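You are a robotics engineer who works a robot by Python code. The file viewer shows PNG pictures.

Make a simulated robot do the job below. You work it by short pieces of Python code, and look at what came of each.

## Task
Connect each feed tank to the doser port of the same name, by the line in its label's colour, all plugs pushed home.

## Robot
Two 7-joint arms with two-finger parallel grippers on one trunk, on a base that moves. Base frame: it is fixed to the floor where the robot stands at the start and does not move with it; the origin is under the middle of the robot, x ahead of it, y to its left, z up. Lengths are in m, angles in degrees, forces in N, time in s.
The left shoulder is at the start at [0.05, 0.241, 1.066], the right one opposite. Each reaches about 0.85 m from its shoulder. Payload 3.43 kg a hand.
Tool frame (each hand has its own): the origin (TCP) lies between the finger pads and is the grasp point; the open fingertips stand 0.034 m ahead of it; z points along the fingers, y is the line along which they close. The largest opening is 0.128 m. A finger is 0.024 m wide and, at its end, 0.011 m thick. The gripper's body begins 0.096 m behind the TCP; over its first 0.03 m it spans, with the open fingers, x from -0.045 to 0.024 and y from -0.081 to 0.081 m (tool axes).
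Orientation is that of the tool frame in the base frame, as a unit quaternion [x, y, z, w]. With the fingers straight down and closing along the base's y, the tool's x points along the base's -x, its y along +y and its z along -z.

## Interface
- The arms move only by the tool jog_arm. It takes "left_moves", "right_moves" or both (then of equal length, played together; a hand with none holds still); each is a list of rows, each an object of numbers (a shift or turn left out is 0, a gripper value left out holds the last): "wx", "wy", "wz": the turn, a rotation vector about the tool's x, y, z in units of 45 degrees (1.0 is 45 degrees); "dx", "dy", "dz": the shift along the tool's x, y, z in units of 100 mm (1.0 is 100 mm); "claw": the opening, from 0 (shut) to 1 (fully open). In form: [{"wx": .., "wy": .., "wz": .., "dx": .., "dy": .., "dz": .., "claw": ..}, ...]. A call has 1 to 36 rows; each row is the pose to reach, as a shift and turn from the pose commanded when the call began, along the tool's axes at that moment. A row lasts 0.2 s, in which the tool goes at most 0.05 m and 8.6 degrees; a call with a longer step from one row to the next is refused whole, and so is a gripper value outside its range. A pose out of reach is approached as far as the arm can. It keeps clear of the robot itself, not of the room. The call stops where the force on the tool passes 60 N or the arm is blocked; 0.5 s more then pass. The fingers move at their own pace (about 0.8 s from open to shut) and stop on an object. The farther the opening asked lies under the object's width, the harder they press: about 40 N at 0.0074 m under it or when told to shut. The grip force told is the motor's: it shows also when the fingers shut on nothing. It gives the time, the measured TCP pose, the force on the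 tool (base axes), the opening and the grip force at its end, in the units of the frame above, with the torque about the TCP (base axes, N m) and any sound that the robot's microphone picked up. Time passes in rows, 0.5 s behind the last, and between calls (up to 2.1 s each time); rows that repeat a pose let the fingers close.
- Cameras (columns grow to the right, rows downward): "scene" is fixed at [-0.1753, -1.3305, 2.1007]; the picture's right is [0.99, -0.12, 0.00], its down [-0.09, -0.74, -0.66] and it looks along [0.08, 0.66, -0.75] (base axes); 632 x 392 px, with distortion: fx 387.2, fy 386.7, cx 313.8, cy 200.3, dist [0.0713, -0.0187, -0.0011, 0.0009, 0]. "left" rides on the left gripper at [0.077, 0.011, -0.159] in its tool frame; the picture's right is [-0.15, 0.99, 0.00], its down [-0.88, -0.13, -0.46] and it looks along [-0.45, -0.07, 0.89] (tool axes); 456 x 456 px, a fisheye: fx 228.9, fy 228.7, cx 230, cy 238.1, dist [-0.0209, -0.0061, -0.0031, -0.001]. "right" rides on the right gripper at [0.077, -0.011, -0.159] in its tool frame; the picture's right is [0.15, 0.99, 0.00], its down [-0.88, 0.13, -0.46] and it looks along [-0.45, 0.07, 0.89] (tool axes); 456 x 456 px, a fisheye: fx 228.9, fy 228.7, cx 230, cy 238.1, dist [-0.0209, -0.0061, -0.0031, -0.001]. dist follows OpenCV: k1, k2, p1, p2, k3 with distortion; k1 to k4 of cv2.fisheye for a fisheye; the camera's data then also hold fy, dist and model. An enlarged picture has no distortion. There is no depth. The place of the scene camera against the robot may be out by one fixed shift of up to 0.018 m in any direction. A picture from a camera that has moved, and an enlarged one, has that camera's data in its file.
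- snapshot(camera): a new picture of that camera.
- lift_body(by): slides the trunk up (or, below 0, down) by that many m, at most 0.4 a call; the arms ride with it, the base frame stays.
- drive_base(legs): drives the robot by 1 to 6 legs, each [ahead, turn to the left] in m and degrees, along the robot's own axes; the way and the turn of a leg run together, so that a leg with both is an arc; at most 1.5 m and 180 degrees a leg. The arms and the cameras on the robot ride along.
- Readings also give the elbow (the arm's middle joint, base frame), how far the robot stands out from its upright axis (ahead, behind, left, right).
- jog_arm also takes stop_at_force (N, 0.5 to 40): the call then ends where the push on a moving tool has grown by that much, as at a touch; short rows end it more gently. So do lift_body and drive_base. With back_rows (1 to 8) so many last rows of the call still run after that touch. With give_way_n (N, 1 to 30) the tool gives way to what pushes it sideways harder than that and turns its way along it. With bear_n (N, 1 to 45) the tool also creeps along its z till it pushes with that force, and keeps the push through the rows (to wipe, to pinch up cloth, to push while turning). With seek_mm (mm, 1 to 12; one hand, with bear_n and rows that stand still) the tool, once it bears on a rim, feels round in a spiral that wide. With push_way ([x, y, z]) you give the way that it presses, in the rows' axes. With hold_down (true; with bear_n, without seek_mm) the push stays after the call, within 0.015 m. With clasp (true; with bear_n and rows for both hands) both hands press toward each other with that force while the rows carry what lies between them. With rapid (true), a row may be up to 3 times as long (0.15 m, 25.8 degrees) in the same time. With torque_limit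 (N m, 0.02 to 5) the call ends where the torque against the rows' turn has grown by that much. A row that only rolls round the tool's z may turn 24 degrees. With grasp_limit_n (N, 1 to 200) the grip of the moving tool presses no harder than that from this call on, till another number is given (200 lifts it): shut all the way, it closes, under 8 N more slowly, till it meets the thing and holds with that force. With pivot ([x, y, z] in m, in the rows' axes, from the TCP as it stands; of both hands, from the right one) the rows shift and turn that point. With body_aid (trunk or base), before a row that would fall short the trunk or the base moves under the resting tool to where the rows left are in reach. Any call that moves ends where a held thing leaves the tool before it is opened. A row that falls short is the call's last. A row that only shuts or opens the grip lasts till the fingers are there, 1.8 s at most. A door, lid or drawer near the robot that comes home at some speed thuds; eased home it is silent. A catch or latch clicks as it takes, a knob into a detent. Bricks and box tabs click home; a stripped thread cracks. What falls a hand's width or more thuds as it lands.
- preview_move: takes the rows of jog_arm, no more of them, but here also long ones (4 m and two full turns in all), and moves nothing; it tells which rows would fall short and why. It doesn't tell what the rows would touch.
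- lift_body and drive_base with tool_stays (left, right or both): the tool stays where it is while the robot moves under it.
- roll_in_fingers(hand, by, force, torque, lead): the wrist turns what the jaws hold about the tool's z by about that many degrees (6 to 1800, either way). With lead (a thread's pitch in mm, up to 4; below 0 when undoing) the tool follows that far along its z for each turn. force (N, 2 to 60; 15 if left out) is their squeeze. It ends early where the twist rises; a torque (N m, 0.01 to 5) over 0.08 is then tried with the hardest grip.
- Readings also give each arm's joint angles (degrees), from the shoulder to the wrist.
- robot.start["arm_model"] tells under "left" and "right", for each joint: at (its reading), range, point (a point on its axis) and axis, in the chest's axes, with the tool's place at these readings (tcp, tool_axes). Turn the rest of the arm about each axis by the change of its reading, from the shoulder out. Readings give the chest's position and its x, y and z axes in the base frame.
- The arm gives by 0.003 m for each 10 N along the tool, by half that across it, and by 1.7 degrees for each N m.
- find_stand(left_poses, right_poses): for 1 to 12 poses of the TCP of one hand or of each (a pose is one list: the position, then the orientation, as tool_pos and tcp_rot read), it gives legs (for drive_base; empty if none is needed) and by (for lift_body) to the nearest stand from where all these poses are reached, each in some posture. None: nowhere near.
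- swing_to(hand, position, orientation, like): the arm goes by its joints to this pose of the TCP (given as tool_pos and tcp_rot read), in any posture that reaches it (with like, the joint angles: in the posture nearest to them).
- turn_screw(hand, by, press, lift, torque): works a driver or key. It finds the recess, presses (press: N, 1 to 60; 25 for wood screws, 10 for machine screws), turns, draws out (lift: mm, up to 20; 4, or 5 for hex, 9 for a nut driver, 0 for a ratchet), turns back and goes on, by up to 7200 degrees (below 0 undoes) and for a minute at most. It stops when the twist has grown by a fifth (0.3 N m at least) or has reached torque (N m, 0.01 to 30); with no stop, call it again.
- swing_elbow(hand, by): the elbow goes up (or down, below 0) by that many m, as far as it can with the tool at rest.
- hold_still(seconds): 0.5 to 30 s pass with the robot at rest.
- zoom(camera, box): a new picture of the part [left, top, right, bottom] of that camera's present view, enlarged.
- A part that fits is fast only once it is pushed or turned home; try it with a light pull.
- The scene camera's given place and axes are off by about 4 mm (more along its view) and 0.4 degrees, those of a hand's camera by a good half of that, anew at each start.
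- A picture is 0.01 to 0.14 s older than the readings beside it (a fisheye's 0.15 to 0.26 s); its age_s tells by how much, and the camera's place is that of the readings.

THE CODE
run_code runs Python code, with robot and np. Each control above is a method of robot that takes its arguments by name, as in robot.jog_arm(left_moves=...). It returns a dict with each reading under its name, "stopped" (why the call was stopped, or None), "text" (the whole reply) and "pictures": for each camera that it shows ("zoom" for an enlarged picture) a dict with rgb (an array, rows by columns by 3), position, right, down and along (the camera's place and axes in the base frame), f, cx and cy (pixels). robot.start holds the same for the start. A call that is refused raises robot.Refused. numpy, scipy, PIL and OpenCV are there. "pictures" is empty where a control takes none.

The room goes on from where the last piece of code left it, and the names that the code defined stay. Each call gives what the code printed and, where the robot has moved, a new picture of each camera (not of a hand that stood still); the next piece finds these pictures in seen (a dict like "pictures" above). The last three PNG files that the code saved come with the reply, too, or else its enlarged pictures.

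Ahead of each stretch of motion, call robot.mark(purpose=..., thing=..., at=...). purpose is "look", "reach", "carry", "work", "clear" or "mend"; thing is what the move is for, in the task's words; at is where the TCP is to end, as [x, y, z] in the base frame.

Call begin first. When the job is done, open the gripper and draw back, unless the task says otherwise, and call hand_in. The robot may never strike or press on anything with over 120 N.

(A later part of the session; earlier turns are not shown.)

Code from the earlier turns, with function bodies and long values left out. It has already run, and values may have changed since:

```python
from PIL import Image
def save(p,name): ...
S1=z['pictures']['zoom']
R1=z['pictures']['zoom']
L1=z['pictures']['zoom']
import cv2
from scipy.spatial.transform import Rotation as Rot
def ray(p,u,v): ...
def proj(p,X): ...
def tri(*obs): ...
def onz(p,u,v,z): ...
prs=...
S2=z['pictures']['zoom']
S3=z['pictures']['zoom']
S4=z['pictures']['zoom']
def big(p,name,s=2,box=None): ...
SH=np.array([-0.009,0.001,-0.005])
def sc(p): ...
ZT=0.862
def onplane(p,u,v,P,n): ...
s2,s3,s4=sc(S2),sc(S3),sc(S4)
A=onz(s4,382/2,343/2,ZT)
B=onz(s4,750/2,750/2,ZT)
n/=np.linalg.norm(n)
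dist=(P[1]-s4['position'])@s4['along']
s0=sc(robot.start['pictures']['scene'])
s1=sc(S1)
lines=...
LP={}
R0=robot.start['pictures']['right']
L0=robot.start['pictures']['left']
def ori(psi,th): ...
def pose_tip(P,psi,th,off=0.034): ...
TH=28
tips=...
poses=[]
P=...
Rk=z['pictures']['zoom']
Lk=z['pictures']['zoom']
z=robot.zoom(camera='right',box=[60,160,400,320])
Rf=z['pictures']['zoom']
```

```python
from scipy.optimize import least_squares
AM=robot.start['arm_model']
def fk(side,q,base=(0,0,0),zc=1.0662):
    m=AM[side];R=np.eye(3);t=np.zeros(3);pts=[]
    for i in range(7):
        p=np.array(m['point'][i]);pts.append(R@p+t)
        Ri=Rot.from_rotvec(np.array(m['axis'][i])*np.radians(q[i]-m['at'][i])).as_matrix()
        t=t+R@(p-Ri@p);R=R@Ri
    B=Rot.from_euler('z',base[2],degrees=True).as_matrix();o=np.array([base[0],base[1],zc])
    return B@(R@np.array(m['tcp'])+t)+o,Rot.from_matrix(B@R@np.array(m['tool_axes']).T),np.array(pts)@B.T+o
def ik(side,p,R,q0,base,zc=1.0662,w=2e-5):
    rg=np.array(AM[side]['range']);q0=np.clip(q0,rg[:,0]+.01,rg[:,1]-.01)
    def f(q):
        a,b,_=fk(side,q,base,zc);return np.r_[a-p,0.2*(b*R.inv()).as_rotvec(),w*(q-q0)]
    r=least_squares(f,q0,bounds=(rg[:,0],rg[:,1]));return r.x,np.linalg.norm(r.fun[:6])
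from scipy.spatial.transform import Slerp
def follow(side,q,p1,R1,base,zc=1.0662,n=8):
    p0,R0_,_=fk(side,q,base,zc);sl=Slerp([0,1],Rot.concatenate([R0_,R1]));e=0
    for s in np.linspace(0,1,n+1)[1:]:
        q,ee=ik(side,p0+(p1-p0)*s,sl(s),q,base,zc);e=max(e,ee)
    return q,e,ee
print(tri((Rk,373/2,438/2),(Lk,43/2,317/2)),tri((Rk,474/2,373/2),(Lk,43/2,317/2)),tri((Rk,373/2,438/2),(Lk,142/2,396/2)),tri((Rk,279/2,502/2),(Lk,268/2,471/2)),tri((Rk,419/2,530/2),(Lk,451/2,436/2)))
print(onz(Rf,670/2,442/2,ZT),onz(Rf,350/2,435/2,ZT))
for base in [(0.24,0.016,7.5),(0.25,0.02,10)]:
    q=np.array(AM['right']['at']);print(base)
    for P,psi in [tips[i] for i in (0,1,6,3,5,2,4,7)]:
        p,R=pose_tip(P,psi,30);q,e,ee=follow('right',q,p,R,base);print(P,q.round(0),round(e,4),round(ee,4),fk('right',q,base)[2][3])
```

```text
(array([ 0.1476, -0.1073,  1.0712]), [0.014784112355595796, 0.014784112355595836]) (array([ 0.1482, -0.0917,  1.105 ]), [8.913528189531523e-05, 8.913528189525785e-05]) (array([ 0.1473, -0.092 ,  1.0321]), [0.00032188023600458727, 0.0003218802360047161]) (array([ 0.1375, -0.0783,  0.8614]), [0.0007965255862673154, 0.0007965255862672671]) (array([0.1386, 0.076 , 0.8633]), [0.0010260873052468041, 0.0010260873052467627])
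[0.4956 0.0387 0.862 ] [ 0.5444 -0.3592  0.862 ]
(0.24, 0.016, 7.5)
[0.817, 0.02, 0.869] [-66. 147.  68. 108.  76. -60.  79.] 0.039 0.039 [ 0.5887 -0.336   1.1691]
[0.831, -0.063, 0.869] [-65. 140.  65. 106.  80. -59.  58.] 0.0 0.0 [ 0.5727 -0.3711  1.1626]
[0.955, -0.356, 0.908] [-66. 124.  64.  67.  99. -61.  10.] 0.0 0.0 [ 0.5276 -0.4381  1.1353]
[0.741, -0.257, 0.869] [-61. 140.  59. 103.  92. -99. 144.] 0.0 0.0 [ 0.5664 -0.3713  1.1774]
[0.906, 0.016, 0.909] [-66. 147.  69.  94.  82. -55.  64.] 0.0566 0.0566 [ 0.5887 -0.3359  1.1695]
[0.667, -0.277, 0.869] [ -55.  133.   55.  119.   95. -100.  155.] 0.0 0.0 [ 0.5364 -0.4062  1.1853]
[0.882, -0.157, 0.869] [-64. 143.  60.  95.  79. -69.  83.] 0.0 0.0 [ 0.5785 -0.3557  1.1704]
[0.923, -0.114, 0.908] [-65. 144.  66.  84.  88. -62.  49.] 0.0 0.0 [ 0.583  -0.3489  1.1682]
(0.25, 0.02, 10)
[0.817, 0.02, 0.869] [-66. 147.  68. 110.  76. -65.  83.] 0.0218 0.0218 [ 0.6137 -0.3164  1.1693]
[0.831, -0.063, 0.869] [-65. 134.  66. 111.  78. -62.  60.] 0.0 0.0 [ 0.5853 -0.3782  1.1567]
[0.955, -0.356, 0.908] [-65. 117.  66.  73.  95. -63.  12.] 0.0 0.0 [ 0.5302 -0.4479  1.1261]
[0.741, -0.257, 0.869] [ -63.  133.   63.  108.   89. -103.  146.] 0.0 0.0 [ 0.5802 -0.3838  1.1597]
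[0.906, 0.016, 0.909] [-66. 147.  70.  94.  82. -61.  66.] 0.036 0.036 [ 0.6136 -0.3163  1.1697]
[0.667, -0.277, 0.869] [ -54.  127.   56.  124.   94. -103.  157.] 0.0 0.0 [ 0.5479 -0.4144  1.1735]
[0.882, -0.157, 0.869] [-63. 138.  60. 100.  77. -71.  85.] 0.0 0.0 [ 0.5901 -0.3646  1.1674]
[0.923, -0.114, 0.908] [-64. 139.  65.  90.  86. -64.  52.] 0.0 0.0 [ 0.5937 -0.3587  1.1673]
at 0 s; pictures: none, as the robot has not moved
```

```python
def ikm(side,p,R,q0,base,zc=1.0662):
    rg=np.array(AM[side]['range']);q0=np.clip(q0,rg[:,0]+.01,rg[:,1]-.01)
    def f(q):
        a,b,_=fk(side,q,base,zc);m=np.minimum(q-rg[:,0],rg[:,1]-q)
        return np.r_[a-p,0.2*(b*R.inv()).as_rotvec(),1e-5*(q-q0),5e-5*np.maximum(0,25-m)]
    r=least_squares(f,q0,bounds=(rg[:,0],rg[:,1]));q=r.x;return q,np.linalg.norm(r.fun[:6]),np.minimum(q-rg[:,0],rg[:,1]-q).min()
def arc(s,a):
    r=s/np.radians(a);return (r*np.sin(np.radians(a)),r*(1-np.cos(np.radians(a))),a)
for base,zc in [(arc(.22,20),1.066),(arc(.24,22),1.066),(arc(.22,26),1.066),(arc(.22,22),1.0),(arc(.22,26),1.0),(arc(.2,30),1.066)]:
    q=np.array(AM['right']['at']);print(np.array(base),zc)
    for P,psi in [tips[i] for i in (0,1,6,3,5,2,4,7)]:
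        p,R=pose_tip(P,psi,30);q,e,ee=follow('right',q,p,R,base,zc,4);q,e,m=ikm('right',p,R,q,base,zc);print('  ',P,q.round(0),round(e,4),round(m),fk('right',q,base,zc)[2][3])
print('other branch')
base=arc(.25,8);q=np.array([80,30,-70,105,60,-60,70.])
for P,psi in [tips[i] for i in (0,1,6,3,5,2,4,7)]:
    p,R=pose_tip(P,psi,30);q,e,ee=follow('right',q,p,R,base,1.066,4);q,e,m=ikm('right',p,R,q,base);print('  ',P,q.round(0),round(e,4),round(m),fk('right',q,base)[2][3])
```

```text
[ 0.2156  0.038  20.    ] 1.066
   [0.817, 0.02, 0.869] [-53. 142.  50. 110.  81. -61.  84.] 0.0 5 [ 0.6037 -0.2676  1.2087]
   [0.831, -0.063, 0.869] [-44. 125.  39. 114.  83. -53.  58.] 0.0 22 [ 0.5611 -0.3569  1.1904]
   [0.955, -0.356, 0.908] [-41. 108.  37.  70. 102. -60.   5.] 0.0 25 [ 0.5235 -0.4154  1.1381]
   [0.741, -0.257, 0.869] [-40. 126.  33. 111.  93. -93. 142.] 0.0 21 [ 0.5559 -0.3565  1.1995]
   [0.906, 0.016, 0.909] [-56. 145.  52.  88.  91. -60.  63.] 0.0 2 [ 0.6124 -0.2489  1.204 ]
   [0.667, -0.277, 0.869] [-24. 123.  18. 126.  96. -92. 151.] 0.0 18 [ 0.5149 -0.3815  1.2196]
   [0.882, -0.157, 0.869] [-45. 128.  36. 103.  81. -63.  83.] 0.0 19 [ 0.5708 -0.3408  1.1958]
   [0.923, -0.114, 0.908] [-47. 129.  41.  92.  93. -56.  49.] 0.0 18 [ 0.5746 -0.3349  1.1969]
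[ 0.2341  0.0455 22.    ] 1.066
   [0.817, 0.02, 0.869] [-50. 138.  48. 117.  79. -62.  88.] 0.0 9 [ 0.6218 -0.2715  1.2109]
   [0.831, -0.063, 0.869] [-41. 116.  40. 120.  79. -58.  59.] 0.0 24 [ 0.5745 -0.3707  1.168 ]
   [0.955, -0.356, 0.908] [-35.  98.  40.  76.  92. -67.   7.] 0.0 31 [ 0.5272 -0.425   1.105 ]
   [0.741, -0.257, 0.869] [-31. 122.  24. 117.  93. -93. 144.] 0.0 22 [ 0.5635 -0.3589  1.2059]
   [0.906, 0.016, 0.909] [-52. 140.  50.  96.  89. -61.  67.] 0.0 7 [ 0.6289 -0.2578  1.2082]
   [0.667, -0.277, 0.869] [-12. 122.   7. 131.  95. -91. 153.] 0.0 13 [ 0.5195 -0.3825  1.2229]
   [0.882, -0.157, 0.869] [-38. 123.  30. 109.  79. -65.  85.] 0.0 24 [ 0.5804 -0.3483  1.1959]
   [0.923, -0.114, 0.908] [-41. 123.  38.  99.  89. -59.  51.] 0.0 24 [ 0.5852 -0.3474  1.1892]
[ 0.2125  0.0491 26.    ] 1.066
   [0.817, 0.02, 0.869] [-46. 132.  43. 117.  79. -62.  85.] 0.0 15 [ 0.611  -0.271   1.2053]
   [0.831, -0.063, 0.869] [-37. 109.  37. 119.  78. -62.  55.] 0.0 25 [ 0.5633 -0.3694  1.1465]
   [0.955, -0.356, 0.908] [-31.  94.  40.  72.  89. -70.   3.] 0.0 35 [ 0.5271 -0.4086  1.0898]
   [0.741, -0.257, 0.869] [-23. 119.  15. 116.  91. -93. 142.] 0.0 22 [ 0.5516 -0.3528  1.2008]
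   [0.906, 0.016, 0.909] [-49. 135.  46.  95.  89. -61.  65.] 0.0 12 [ 0.6193 -0.2529  1.2054]
   [0.667, -0.277, 0.869] [ -3. 120.  -4. 130.  94. -92. 149.] 0.0 14 [ 0.5055 -0.3772  1.2167]
   [0.882, -0.157, 0.869] [-30. 122.  19. 108.  81. -61.  83.] 0.0 25 [ 0.5675 -0.3337  1.2054]
   [0.923, -0.114, 0.908] [-32. 122.  26.  97.  93. -55.  48.] 0.0 25 [ 0.5727 -0.332   1.2001]
[ 0.2146  0.0417 22.    ] 1.0
   [0.817, 0.02, 0.869] [-47. 137.  54. 110.  88. -69.  77.] 0.0 10 [ 0.5936 -0.2798  1.1556]
   [0.831, -0.063, 0.869] [-41. 118.  50. 113.  88. -67.  51.] 0.0 25 [ 0.5563 -0.3691  1.1099]
   [0.955, -0.356, 0.908] [-40. 106.  50.  66.  96. -73.   3.] 0.0 26 [ 0.5311 -0.4067  1.0701]
   [0.741, -0.257, 0.869] [-25. 127.  26. 110. 100. -97. 136.] 0.0 18 [ 0.5336 -0.3507  1.1677]
   [0.906, 0.016, 0.909] [-51. 142.  56.  86.  95. -69.  58.] 0.0 5 [ 0.6066 -0.2525  1.1529]
   [0.667, -0.277, 0.869] [ -7. 126.  11. 124. 104. -97. 144.] 0.0 18 [ 0.4839 -0.3763  1.183 ]
   [0.882, -0.157, 0.869] [-37. 124.  39. 102.  86. -72.  76.] 0.0 23 [ 0.5596 -0.348   1.1378]
   [0.923, -0.114, 0.908] [-42. 125.  48.  90.  95. -68.  43.] 0.0 22 [ 0.5712 -0.3385  1.1319]
[ 0.2125  0.0491 26.    ] 1.0
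   [0.817, 0.02, 0.869] [-43. 130.  51. 114.  87. -71.  77.] 0.0 17 [ 0.6001 -0.2833  1.1465]
   [0.831, -0.063, 0.869] [-37. 109.  48. 116.  86. -72.  49.] 0.0 28 [ 0.5604 -0.3708  1.0838]
   [0.955, -0.356, 0.908] [-33.  99.  50.  67.  90. -78.   2.] 0.0 33 [ 0.5371 -0.3989  1.0465]
   [0.741, -0.257, 0.869] [-13. 125.  13. 113.  99. -96. 135.] 0.0 19 [ 0.5284 -0.3451  1.1717]
   [0.906, 0.016, 0.909] [-46. 135.  53.  91.  94. -70.  59.] 0.0 12 [ 0.6119 -0.256   1.15  ]
   [0.667, -0.277, 0.869] [  5. 126.  -2. 127. 103. -96. 142.] 0.0 17 [ 0.4758 -0.3701  1.1831]
   [0.882, -0.157, 0.869] [-23. 123.  22. 105.  88. -69.  76.] 0.0 24 [ 0.5526 -0.3392  1.1524]
   [0.923, -0.114, 0.908] [-29. 122.  32.  93.  98. -65.  43.] 0.0 25 [ 0.5653 -0.3324  1.1444]
[ 0.191   0.0512 30.    ] 1.066
   [0.817, 0.02, 0.869] [-43. 126.  39. 116.  78. -63.  82.] 0.0 21 [ 0.6002 -0.2707  1.1974]
   [0.831, -0.063, 0.869] [-32. 102.  33. 117.  77. -65.  50.] 0.0 27 [ 0.5521 -0.3661  1.1216]
   [0.955, -0.356, 0.908] [-27.  91.  40.  67.  85. -73.  -0.] 0.0 39 [ 0.5285 -0.3902  1.0752]
   [0.741, -0.257, 0.869] [-14. 116.   5. 114.  90. -93. 139.] 0.0 22 [ 0.5399 -0.3462  1.1953]
   [0.906, 0.016, 0.909] [-46. 131.  42.  94.  89. -61.  63.] 0.0 16 [ 0.6097 -0.2478  1.2014]
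   [0.667, -0.277, 0.869] [  7. 120. -16. 128.  93. -90. 146.] 0.0 16 [ 0.4912 -0.366   1.2193]
   [0.882, -0.157, 0.869] [-23. 120.   9. 106.  82. -59.  80.] 0.0 27 [ 0.5564 -0.3237  1.2053]
   [0.923, -0.114, 0.908] [-26. 119.  18.  95.  94. -54.  45.] 0.0 28 [ 0.5631 -0.3218  1.1979]
other branch
   [0.817, 0.02, 0.869] [ 89.  26. -82. 102.  61. -90.  75.] 0.0 25 [ 0.6332 -0.2914  1.0628]
   [0.831, -0.063, 0.869] [ 87.  44. -79. 109.  67. -80.  53.] 0.0 35 [ 0.5931 -0.383   1.0574]
   [0.955, -0.356, 0.908] [ 89.  60. -74.  71.  79. -75.  11.] 0.0 40 [ 0.5386 -0.4467  1.0697]
   [0.741, -0.257, 0.869] [ 122.   41. -124.  106.   93.  -97.  145.] 0.0 18 [ 0.5718 -0.3719  1.186 ]
   [0.906, 0.016, 0.909] [ 112.   19. -110.   79.   86.  -67.   63.] 0.0 37 [ 0.6203 -0.2593  1.1736]
   [0.667, -0.277, 0.869] [ 129.   47. -129.  122.   96.  -98.  156.] 0.0 16 [ 0.541  -0.4049  1.1953]
   [0.882, -0.157, 0.869] [ 118.   38. -122.   98.   80.  -69.   85.] 0.0 25 [ 0.5844 -0.358   1.1771]
   [0.923, -0.114, 0.908] [ 117.   37. -116.   87.   88.  -62.   51.] 0.0 31 [ 0.5886 -0.3533  1.1735]
at 0 s; pictures: none, as the robot has not moved
```

```python
robot.mark(purpose='reach',thing='blue line plug',at=[0.639,0.0,1.214])
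r=robot.drive_base(legs=[[0.21,28]]);print(r['text'])
```

```text
t: 2.1
left_tool_pos: [0.506, 0.2642, 1.236]
left_tcp_rot: [-0.243, 0.97, 0.0, 0.0]
left_force: [-0.1, 0.1, -0.4]
left_moment: [0.01, 0.02, -0.01]
left_grip_width: 0.1281
left_gripper_force: 0.1
left_joint angles: [149.3, 7.0, -104.8, 57.9, -35.1, 115.2, -123.9]
left_elbow: [0.2669, 0.3771, 1.3311]
right_tool_pos: [0.6385, -0.0022, 1.2131]
right_tcp_rot: [-0.241, 0.971, 0.001, 0.001]
right_force: [-0.2, -0.1, 0.6]
right_moment: [-0.03, 0.0, -0.01]
right_grip_width: 0.1281
right_gripper_force: 0.0
right_joint angles: [-15.4, 146.6, 50.5, 79.6, 144.0, -112.4, 35.4]
right_elbow: [0.5062, -0.2422, 1.3184]
trunk travel left (down, up): [-0.237, 0.164]
robot x, y, heading: [0.2036, 0.0497, 28.1]
stands out: [0.418, 0.28, 0.33, 0.473]
chest position: [0.2005, 0.0492, 1.067]
chest axes: [[0.8831, 0.4692, -0.0003], [-0.4692, 0.8831, -0.0001], [0.0002, 0.0002, 1.0]]
at 2 s; pictures: scene, right, left
```

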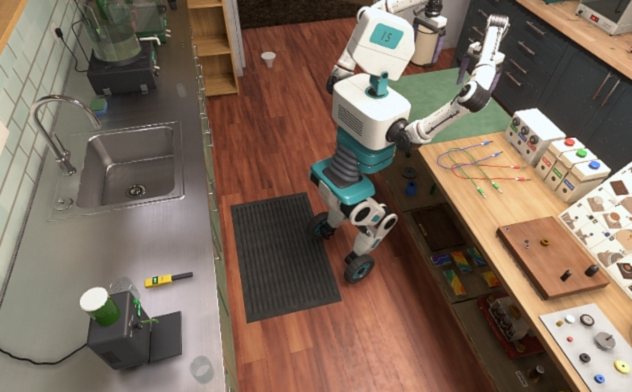

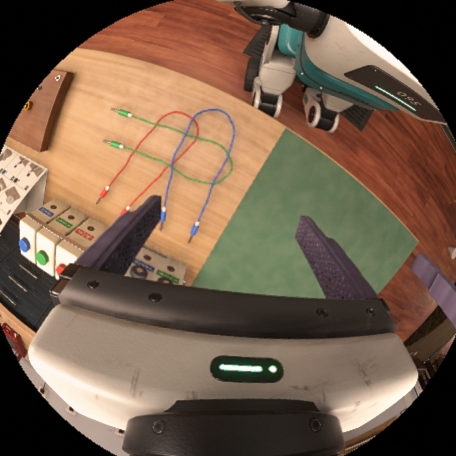

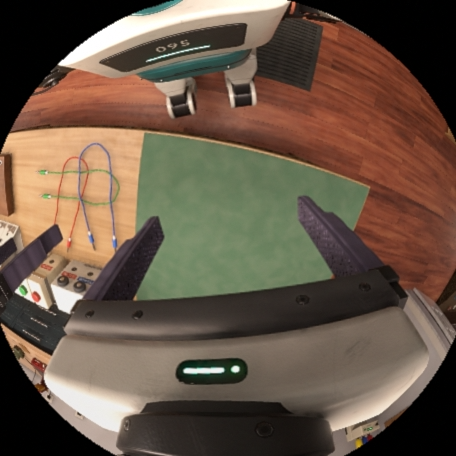

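```python
last=r
def Z(cam,box): return robot.zoom(camera=cam,box=[float(b) for b in box])['pictures']['zoom']
def zat(cam,X,half=38):
    p=robot.snapshot(camera=cam)['pictures'][cam]
    if cam=='scene': p=sc(p)
    u,v=proj(p,np.array(X,float))[0];H,W=p['rgb'].shape[:2];hv=half*H/W
    u=np.clip(u,half,W-half);v=np.clip(v,hv,H-hv)
    z=robot.zoom(camera=cam,box=[int(u-half),int(v-hv),int(u+half),int(v+hv)])['pictures']['zoom']
    return sc(z) if cam=='scene' else z
def mosaic(ps,name,s=1.5):
    ims=[Image.fromarray(p['rgb'] if isinstance(p,dict) else p) for p in ps];ims=[i.resize((int(i.width*s),int(i.height*s)),Image.LANCZOS) for i in ims]
    M=Image.new('RGB',(sum(i.width for i in ims),max(i.height for i in ims)));x=0
    for i in ims: M.paste(i,(x,0));x+=i.width
    M.save(name)
V={}
for cam in ('right','left'):
    for n,X,h in [('dos',[0.93,-0.046,0.909],32),('tank',[0.96,-0.285,0.909],30),('blue',[0.83,-0.02,0.87],28),('green',[0.71,-0.28,0.87],28),('red',[0.88,-0.2,0.87],28)]:
        V[cam,n]=zat(cam,X,h);print(cam,n,V[cam,n]['f'],V[cam,n]['rgb'].shape,V[cam,n]['along'])
mosaic([V['right','dos'],V['left','dos']],'a.png');mosaic([V['right','tank'],V['left','tank']],'b.png');mosaic([V['right','blue'],V['left','blue']],'c.png')
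```

```text
right dos 1355.5 (456, 456, 3) [ 0.3684  0.2705 -0.8894]
right tank 880.6 (456, 456, 3) [ 0.3684  0.2705 -0.8894]
right blue 1701.1 (456, 456, 3) [ 0.3684  0.2705 -0.8894]
right green 984.7 (456, 456, 3) [ 0.3684  0.2705 -0.8894]
right red 1248.4 (456, 456, 3) [ 0.3684  0.2705 -0.8894]
left dos 928.0 (456, 456, 3) [ 0.4296  0.1517 -0.8902]
left tank 605.1 (456, 456, 3) [ 0.4296  0.1517 -0.8902]
left blue 1252.4 (456, 456, 3) [ 0.4296  0.1517 -0.8902]
left green 596.7 (456, 456, 3) [ 0.4296  0.1517 -0.8902]
left red 877.5 (456, 456, 3) [ 0.4296  0.1517 -0.8902]
at 2 s; pictures: a.png, b.png, c.png
```

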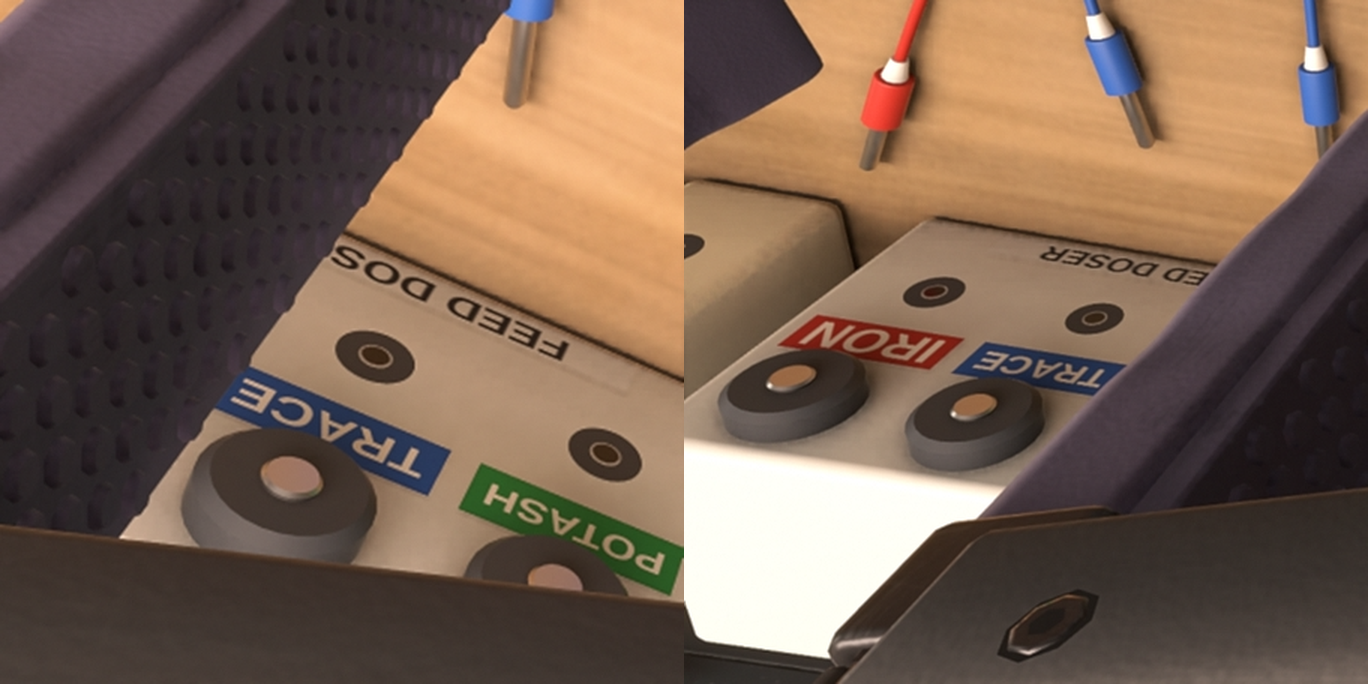

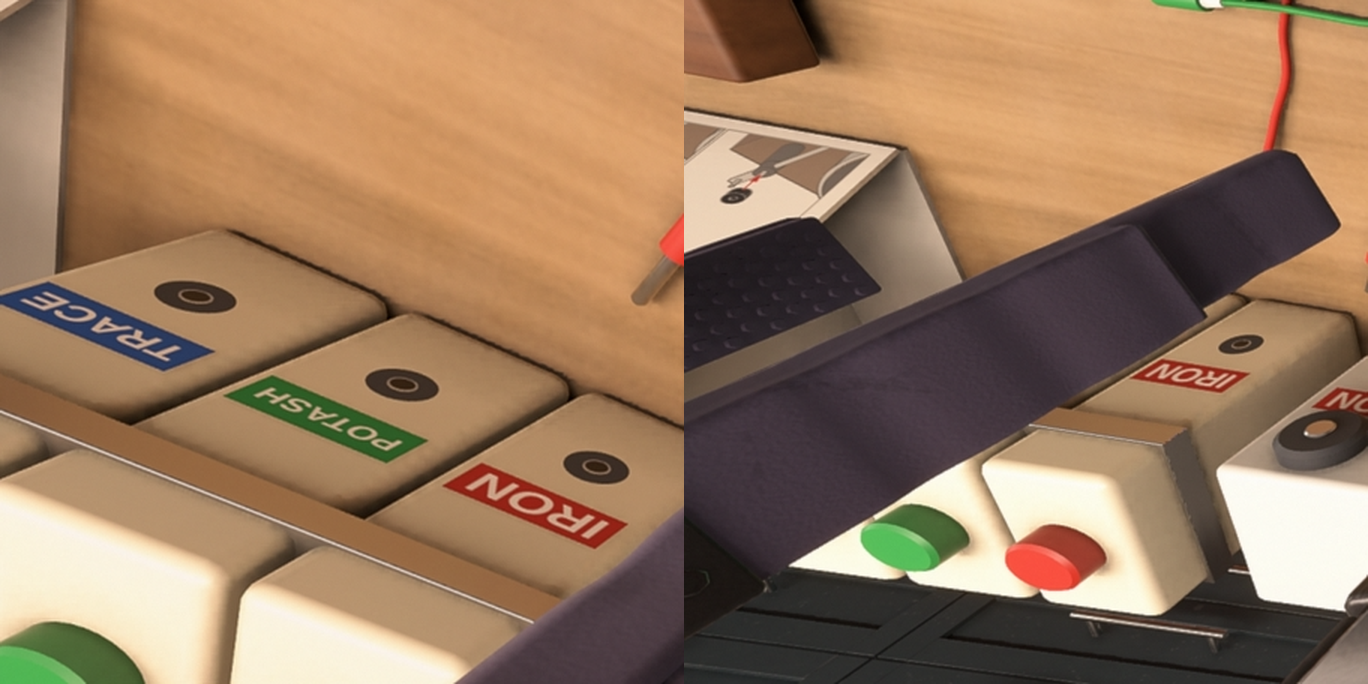

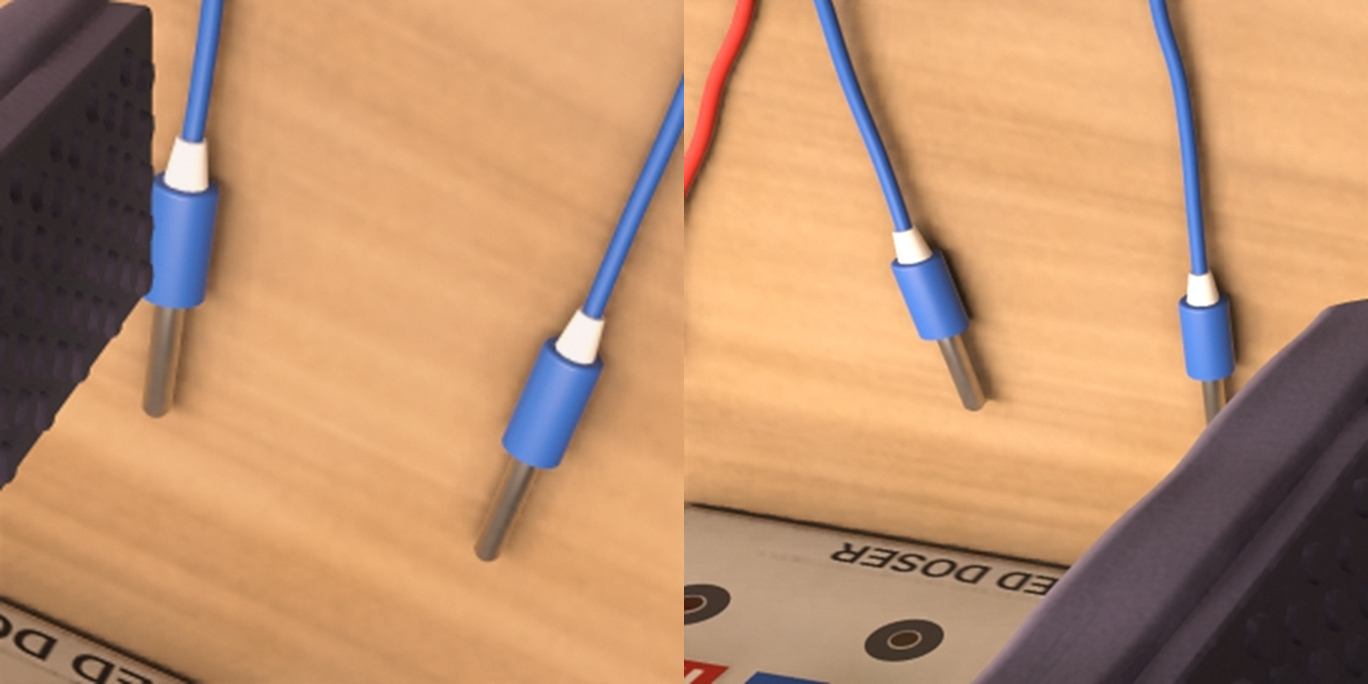

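```python
from scipy import ndimage as ndi
def disc(p,u,v,rad=None):
    g=p['rgb'].astype(float).mean(2)
    if rad is None: rad=int(0.016*p['f']/max(0.1,abs((np.array([0.94,-0.1,0.91])-p['position'])@p['along'])))+6
    u0,v0=max(0,int(u)-rad),max(0,int(v)-rad);c=g[v0:int(v)+rad+1,u0:int(u)+rad+1]
    k=4;c=cv2.resize(cv2.GaussianBlur(c,(0,0),0.6),None,fx=k,fy=k,interpolation=cv2.INTER_CUBIC)
    th=(np.percentile(c,8)+np.percentile(c,65))/2
    m=ndi.binary_fill_holes(c<th);lab,n=ndi.label(m);l=lab[int((v-v0+.5)*k),int((u-u0+.5)*k)]
    assert l>0
    cs,_=cv2.findContours((lab==l).astype(np.uint8),cv2.RETR_EXTERNAL,cv2.CHAIN_APPROX_NONE)
    e=cv2.fitEllipse(cs[0]);q=cv2.contourArea(cs[0])/(np.pi*e[1][0]*e[1][1]/4)
    return (e[0][0]+.5)/k-.5+u0,(e[0][1]+.5)/k-.5+v0,np.array(e[1])/k,q
OBS=[]  # cam,name,pic,u,v,sigma(mm at the point)
def add(cam,name,p,u,v,sig=0.5): OBS.append((cam,name,{k:x for k,x in p.items() if k!='rgb'},u,v,sig))
def addd(cam,name,p,u,v,rad=None):
    a,b,ax,q=disc(p,u,v,rad);print(cam,name,round(a-u,1),round(b-v,1),ax.round(1),round(q,3));add(cam,name,p,a,b,0.3)
m=lambda x,y,i=0:((x-684*i+.5)/1.5-.5,(y+.5)/1.5-.5)
for n,(u,v) in dict(dP=(443,266),dT=(556,390),dI=(675,520)).items(): addd('scene',n,s3,u/2,v/2,22)
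for n,(u,v) in dict(tI=(484,293),tP=(616,437),tT=(755,590)).items(): addd('scene',n,s4,u/2,v/2,22)
addd('right','dT',V['right','dos'],*m(375,357),36);addd('right','dP',V['right','dos'],*m(604,454),34)
for n,x in dict(tT=(195,297),tP=(402,385),tI=(596,467)).items(): addd('right',n,V['right','tank'],*m(*x),32)
addd('left','dI',V['left','dos'],*m(934,292,1),26);addd('left','dT',V['left','dos'],*m(1094,318,1),26);addd('left','tI',V['left','tank'],*m(1240,344,1),19)
add('right','b2t',V['right','blue'],*m(155,409));add('right','b2c',V['right','blue'],*m(193,141));add('right','b1t',V['right','blue'],*m(487,552));add('right','b1c',V['right','blue'],*m(592,316))
add('left','b2t',V['left','blue'],*m(973,404,1));add('left','b2c',V['left','blue'],*m(904,230,1));add('left','b1c',V['left','blue'],*m(1199,273,1))
add('scene','b1t',s3,200/2,369/2,1);add('scene','b1c',s3,38/2,406/2,1);add('scene','b2t',s3,332/2,516/2,1);add('scene','b2c',s3,190/2,575/2,1)
for i,(s,r_,l) in enumerate(prs):
    add('scene','x%d'%i,sc(s[0]),s[1],s[2],1.5);add('right','x%d'%i,*r_,1.5);add('left','x%d'%i,*l,1.5)
CE={c:np.zeros(6) for c in('scene','right','left')}
def cor(cam,p,e=None):
    e=CE[cam] if e is None else e
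    B=np.stack([p['right'],p['down'],p['along']],1);q=dict(p);q['position']=np.array(p['position'])+B@e[:3]
    B=B@Rot.from_rotvec(e[3:]).as_matrix();q['right'],q['down'],q['along']=B.T;return q
PT={}
def ba(verbose=True):
    names=sorted({o[1] for o in OBS if sum(x[1]==o[1] for x in OBS)>1});ob=[o for o in OBS if o[1] in names]
    X0=np.array([tri(*[(o[2],o[3],o[4]) for o in ob if o[1]==n])[0] for n in names]);cams=list(CE)
    Bs=np.array([np.stack([o[2]['right'],o[2]['down'],o[2]['along']],1) for o in ob]);Os=np.array([o[2]['position'] for o in ob])
    Ds=np.array([B.T@ray(o[2],o[3],o[4])[1] for o,B in zip(ob,Bs)]);ci=np.array([cams.index(o[0]) for o in ob]);ni=np.array([names.index(o[1]) for o in ob]);sg=np.array([o[5] for o in ob])*1e-3
    pri=np.array([[.008]*3+[.005]*3,[.0018]*3+[.003]*3,[.0018]*3+[.003]*3])
    def res(x):
        E=x[:18].reshape(3,6);X=x[18:].reshape(-1,3)
        d=np.einsum('nij,nj->ni',Bs,Rot.from_rotvec(E[ci,3:]).apply(Ds));o=Os+np.einsum('nij,nj->ni',Bs,E[ci,:3])
        return np.cross(X[ni]-o,d)
    def f(x):
        X=x[18:].reshape(-1,3);ex=[]
        for grp in (['dP','dT','dI'],['tI','tP','tT']):
            a,b,c=[X[names.index(n)] for n in grp];ex+=list((a+c-2*b)/2e-4)+[(a[2]-c[2])/2e-4]
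        return np.r_[(res(x)/sg[:,None]).ravel(),(x[:18].reshape(3,6)/pri).ravel(),ex]
    s=least_squares(f,np.r_[np.zeros(18),X0.ravel()],x_scale=1e-3,loss='soft_l1',f_scale=2)
    sd=np.sqrt(np.diag(np.linalg.inv(s.jac.T@s.jac)))
    for i,c in enumerate(cams): CE[c]=s.x[6*i:6*i+6]
    e=np.linalg.norm(res(s.x),axis=1)*1e3
    for i,n in enumerate(names):
        PT[n]=s.x[18+3*i:21+3*i]
        if verbose and not n.startswith('_'): print(n,PT[n],(sd[18+3*i:21+3*i]*1e3).round(1),e[ni==i].round(1))
    if verbose: print(CE)
ba()
mosaic([V['right','green'],V['left','green']],'a.png');mosaic([V['right','red'],V['left','red']],'b.png');big(R1,'c.png',6,(0,200,150,300))
```

```text
scene dP -0.4 -0.5 [20.8 30.8] 1.0
scene dT -0.1 -0.4 [21.8 31.4] 1.0
scene dI -0.0 -0.3 [22.9 32.1] 1.0
scene tI -0.7 -0.4 [22.8 30.7] 1.0
scene tP -0.5 -0.0 [24.1 31.7] 1.0
scene tT -0.2 -0.2 [25.2 32.8] 1.0
right dT -0.3 -0.2 [32.2 54.3] 1.0
right dP 0.4 0.3 [31.6 51.1] 1.0
right tT -0.1 -0.3 [19.9 55.1] 1.0
right tP -0.2 -0.3 [20.3 49.1] 1.0
right tI -0.1 0.1 [20.6 44.1] 1.0
left dI -0.1 0.0 [18.7 41.9] 1.0
left dT -0.0 0.3 [19.3 39.4] 1.0
left tI 0.5 -0.0 [11.3 30.1] 0.999
b1c [0.7942 0.0164 0.8658] [2.2 1.6 2.9] [0.3 0.2 0.6]
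b1t [0.8574 0.0287 0.8647] [2.6 1.8 3.3] [0.1 0.5]
b2c [ 0.8098 -0.0717  0.866 ] [2.3 1.8 2.8] [0.2 0.2 0.4]
b2t [ 0.8692 -0.0489  0.8655] [2.5 1.8 2.9] [0.3 0.2 0.5]
dI [ 0.9421 -0.1082  0.9085] [2.6 1.9 2.7] [0.1 0.1]
dP [0.9249 0.0225 0.9085] [2.6 1.7 2.7] [0.2 0.1]
dT [ 0.9335 -0.0429  0.9085] [2.6 1.8 2.7] [0.1 0.2 0.1]
tI [ 0.9558 -0.2135  0.9081] [2.6 2.2 2.6] [0.  0.1 0.1]
tP [ 0.9649 -0.2831  0.9081] [2.7 2.4 2.5] [0.  0.1]
tT [ 0.974  -0.3526  0.908 ] [2.7 2.6 2.5] [0.1 0. ]
x0 [ 0.6622 -0.2628  0.871 ] [2.7 2.1 3.6] [1.2 1.  0.3]
x1 [ 0.6931 -0.0083  0.8672] [3.  2.1 4.1] [0.5 0.9 1.1]
x2 [ 0.618  -0.0214  0.8665] [2.7 2.  4.1] [1.1 0.7 0.7]
x3 [ 0.6316 -0.1244  0.871 ] [2.6 1.9 3.8] [1.  0.1 0.9]
x4 [ 0.6576 -0.1959  0.8602] [2.7 2.  3.7] [1.1 0.6 1.7]
{'scene': array([-0.0012, -0.004 , -0.0052, -0.0035,  0.0009, -0.0041]), 'right': array([ 0.0003, -0.0004,  0.0009,  0.0006,  0.0011,  0.0026]), 'left': array([ 0.0006,  0.0006, -0.0004, -0.0024,  0.0001,  0.0001])}
at 2 s; pictures: a.png, b.png, c.png
```

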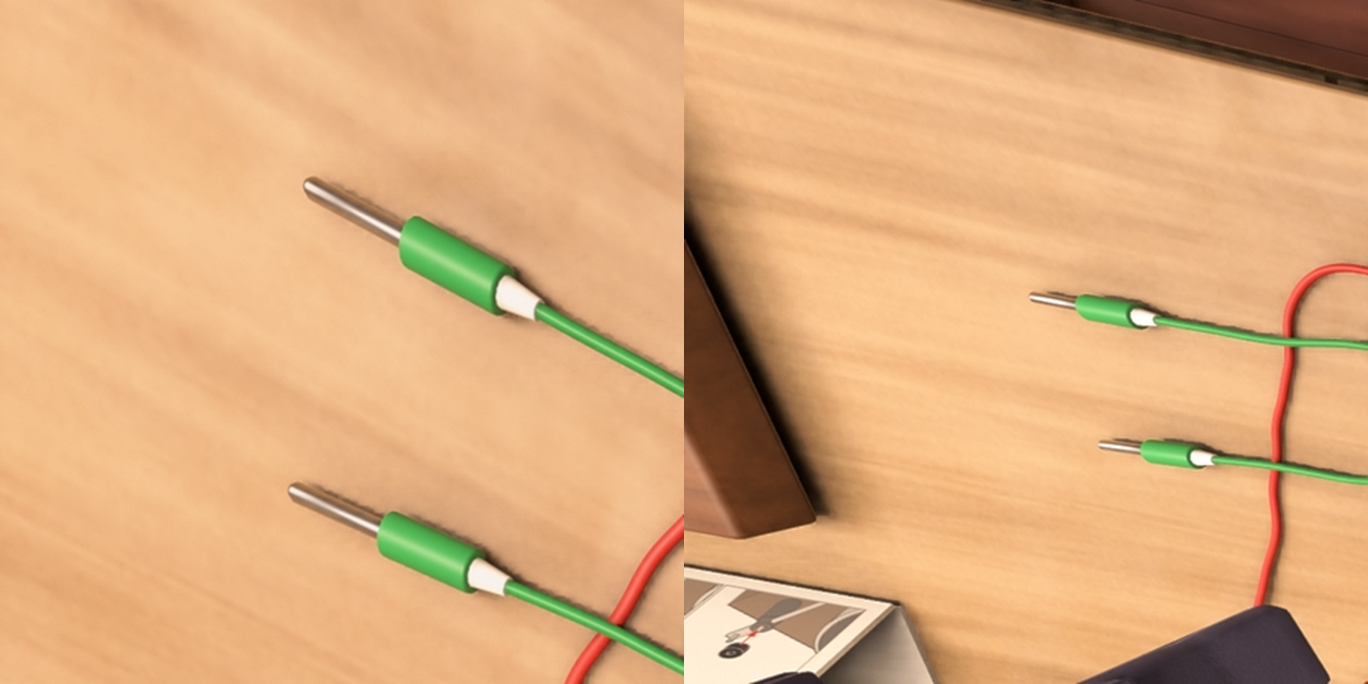

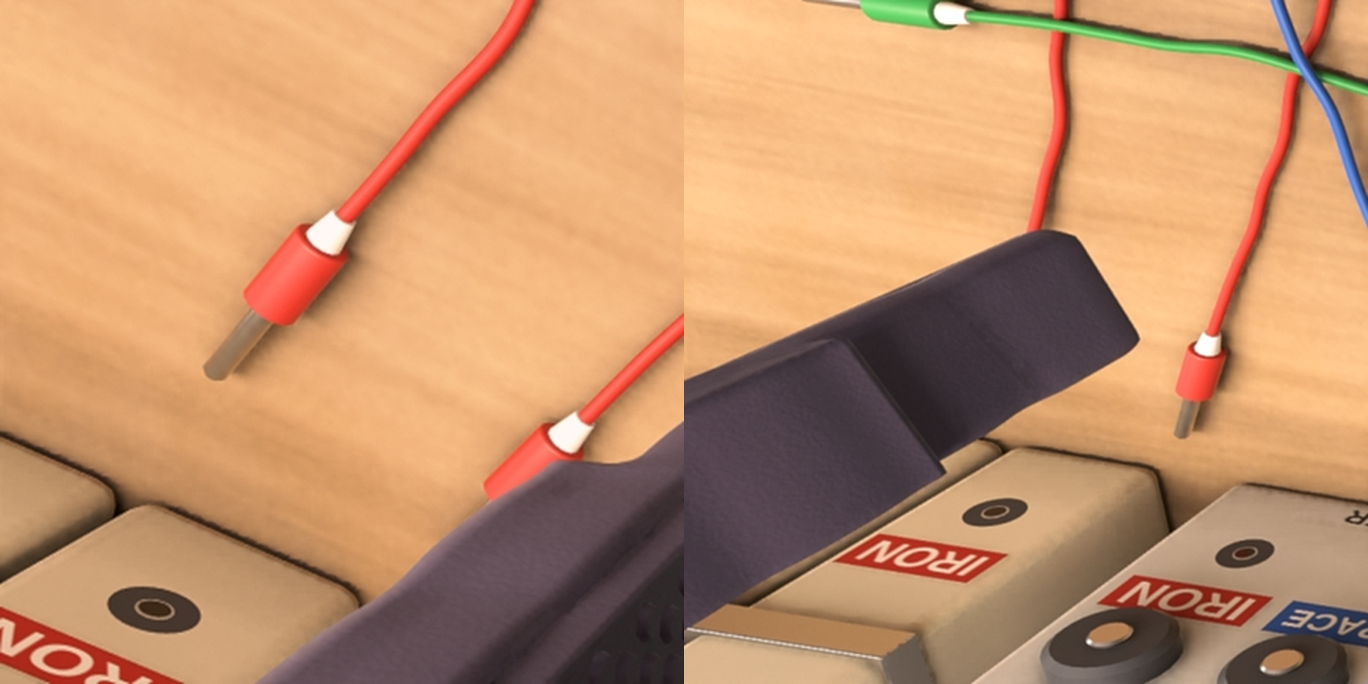

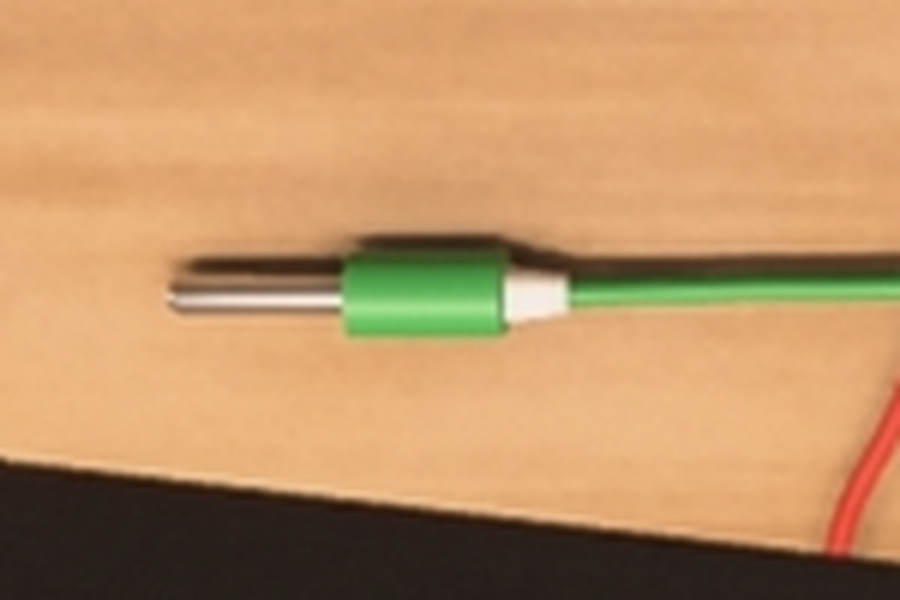

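```python
add('right','g1t',V['right','green'],*m(309,184));add('right','g1c',V['right','green'],*m(538,310));add('right','g2t',V['right','green'],*m(293,490));add('right','g2c',V['right','green'],*m(507,586))
add('left','g1t',V['left','green'],*m(1033,297,1),.8);add('left','g1c',V['left','green'],*m(1156,320,1),.8);add('left','g2t',V['left','green'],*m(1101,445,1),.8);add('left','g2c',V['left','green'],*m(1214,460,1),.8)
add('right','g1t',R1,170/6-.42,200+298/6-.42,.8);add('right','g1c',R1,570/6-.42,200+294/6-.42,.8)
add('right','r2t',V['right','red'],*m(214,373));add('right','r2c',V['right','red'],*m(344,216));add('right','r1c',V['right','red'],*m(585,418))
add('left','r1t',V['left','red'],*m(1181,433,1),.8);add('left','r1c',V['left','red'],*m(1212,334,1),.8)
add('scene','r2t',s4,338/2,449/2,1);add('scene','r2c',s4,141/2,437/2,1);add('scene','r1t',s4,275/2,295/2,1);add('scene','r1c',s4,82/2,280/2,1)
addd('left','tI',V['left','red'],*m(994,512,1),27);addd('left','dI',V['left','red'],*m(1244,553,1),25)
OBS[:]=[o for o in OBS if not o[1].startswith('x')]
ba()
def cur(side='right'): return np.array(last[side+'_tool_pos']),Rot.from_quat(last[side+'_tcp_rot'])
def mkrows(wps,claw=None,v=0.042,w=7.5,side='right',blend=0.04,slow_end=0.35,claw_from=0):
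    p0,R0_=cur(side);P=np.array([p0]+[x[0] for x in wps]);Rs=Rot.concatenate([R0_]+[x[1] for x in wps])
    c=np.maximum(np.linalg.norm(np.diff(P,axis=0),axis=1)/v,np.degrees((Rs[1:]*Rs[:-1].inv()).magnitude())/w)+1e-6
    s=np.r_[0,np.cumsum(c)];RV=(R0_.inv()*Rs).as_rotvec();D=np.c_[P,RV]
    def at(t):
        h=min(blend/v,t,s[-1]-t);tt=np.linspace(t-h,t+h,21)
        return np.array([np.interp(tt,s,D[:,k]).mean() for k in range(6)])
    n=2
    while True:
        st=np.ones(n);st[0]=0.55;st[-1]=slow_end
        if n>3: st[-2]=0.75
        if st.sum()>=s[-1]:break
        n+=1
    rows=[]
    for i,t in enumerate(np.cumsum(st)/st.sum()*s[-1]):
        d=at(min(t,s[-1]));dp=R0_.inv().apply(d[:3]-p0)*10;dw=np.degrees(d[3:])/45
        row=dict(zip(['dx','dy','dz','wx','wy','wz'],map(float,np.r_[dp,dw])))
        if claw is not None and i>=claw_from: row['claw']=claw
        rows.append(row)
    return rows
def brief(r):
    p,R=cur();x=R.apply([0,1,0]);z=R.apply([0,0,1])
    print('t',r['t'],'stopped',r['stopped'],'tcp',p,'tip',p+0.034*z,'yaw %.2f tilt %.2f roll %.2f'%(np.degrees(np.arctan2(-x[0],x[1])),np.degrees(np.arccos(-z[2])),np.degrees(np.arcsin(x[2]))))
    print('  F',r['right_force'],'M',r['right_moment'],'w',r['right_grip_width'],r['right_gripper_force'],'q',r['right_joint angles'],'chest',r['chest position'])
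    for l in r['text'].split('\n'):
        if not l.startswith(('t:','left_','right_t','right_force:','right_moment:','right_gri','right_j','right_el','trunk t','robot x','stands','chest')): print('  >',l)
def jog(rows,**k):
    global last
    last=robot.jog_arm(right_moves=rows,**k);brief(last);return last
def mark(pu,th,p): robot.mark(purpose=pu,thing=th,at=[round(float(x),4) for x in p])
TH=28
def plug(n):
    c,t=PT[n+'c'],PT[n+'t'];a=t-c;a[2]=0;a/=np.linalg.norm(a);return c,a,np.degrees(np.arctan2(a[1],a[0]))
c,a,psi=plug('b1');print(psi)
hov=pose_tip(c+a*0.012+[0,0,0.04],psi,TH)
rows=mkrows([hov],claw=0.3);print(len(rows),robot.preview_move(right_moves=rows)['text'])
```

```text
left tI 0.4 -0.0 [16.7 44.2] 1.0
left dI 0.2 0.2 [17.6 39.7] 1.0
b1c [0.7931 0.015  0.8662] [2.1 1.6 2.7] [0.2 0.2 0.4]
b1t [0.8559 0.0273 0.8654] [2.5 1.8 3.2] [0.1 0.5]
b2c [ 0.8086 -0.0729  0.8666] [2.1 1.8 2.7] [0.1 0.1 0.2]
b2t [ 0.8678 -0.0501  0.8661] [2.3 1.8 2.7] [0.2 0.2 0.5]
dI [ 0.9406 -0.1091  0.9092] [2.5 1.9 2.5] [0. 0. 0.]
dP [0.9233 0.0213 0.9092] [2.4 1.7 2.5] [0.1 0.1]
dT [ 0.9319 -0.0439  0.9092] [2.4 1.8 2.5] [0.1 0.2 0.2]
g1c [ 0.6638 -0.2594  0.8671] [2.  2.  2.2] [0.1 0.3 0.4]
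g1t [ 0.6742 -0.3238  0.8654] [2.1 2.2 2.2] [0.3 0.3 0.8]
g2c [ 0.7378 -0.238   0.8674] [2.2 2.3 3.2] [0.1 0.3]
g2t [ 0.7514 -0.301   0.8661] [2.4 2.6 3.4] [0.1 0.2]
r1c [ 0.8599 -0.1515  0.8656] [2.4 2.  2.8] [0.2 0.6 0.1]
r1t [ 0.9222 -0.1671  0.8658] [2.6 2.2 2.8] [0.4 0.7]
r2c [ 0.8451 -0.2271  0.8657] [2.4 2.1 2.8] [0.1 0.3]
r2t [ 0.9086 -0.2402  0.8656] [2.6 2.2 2.8] [0.1 0.5]
tI [ 0.9543 -0.2142  0.9091] [2.5 2.1 2.5] [0.  0.2 0.2 0. ]
tP [ 0.9636 -0.2835  0.909 ] [2.6 2.3 2.5] [0.1 0.1]
tT [ 0.9728 -0.3528  0.909 ] [2.7 2.5 2.5] [0.1 0.1]
{'scene': array([ 0.0014, -0.0056, -0.003 , -0.0048,  0.0002, -0.005 ]), 'right': array([-0.0004, -0.001 ,  0.0007,  0.0023,  0.0014,  0.0009]), 'left': array([ 0.0003, -0.0001, -0.001 , -0.001 , -0.0008, -0.0007])}
11.058233829895107
9 every row is in reach
at 2 s; pictures: scene
```

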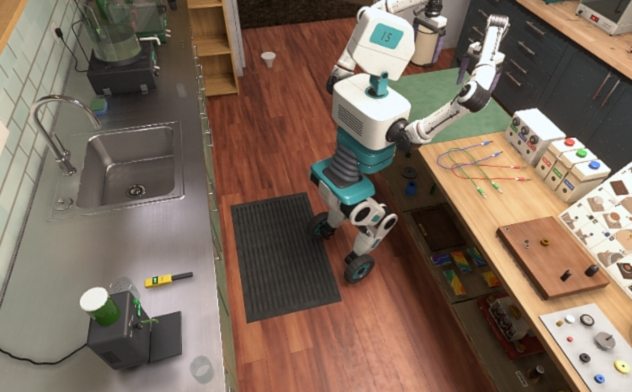

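```python
start_R=dict(last)
mark('reach','blue line, plug for the doser',hov[0]);jog(rows)
tip=cur()[0]+cur()[1].apply([0,0,.034])
H={cam:zat(cam,tip-[0,0,0.015],h) for cam,h in(('right',45),('left',28),('scene',30))}
big(H['right'],'a.png');big(H['left'],'b.png');big(H['scene'],'c.png')
```

```text
t 4.4 stopped None tcp [0.7902 0.0134 0.9363] tip [0.8058 0.0165 0.9063] yaw 11.02 tilt 27.91 roll 0.10
  F [-0.4, 1.0, 0.1] M [-0.01, 0.01, 0.02] w 0.0385 0.0 q [-32.4, 132.4, 32.9, 116.2, 90.7, -58.6, 74.2] chest [0.2008, 0.0492, 1.0674]
  > right joints allow a turn about the tool's z of: [100.0, -240.0]
at 4 s; pictures: scene, right, a.png, b.png, c.png
```

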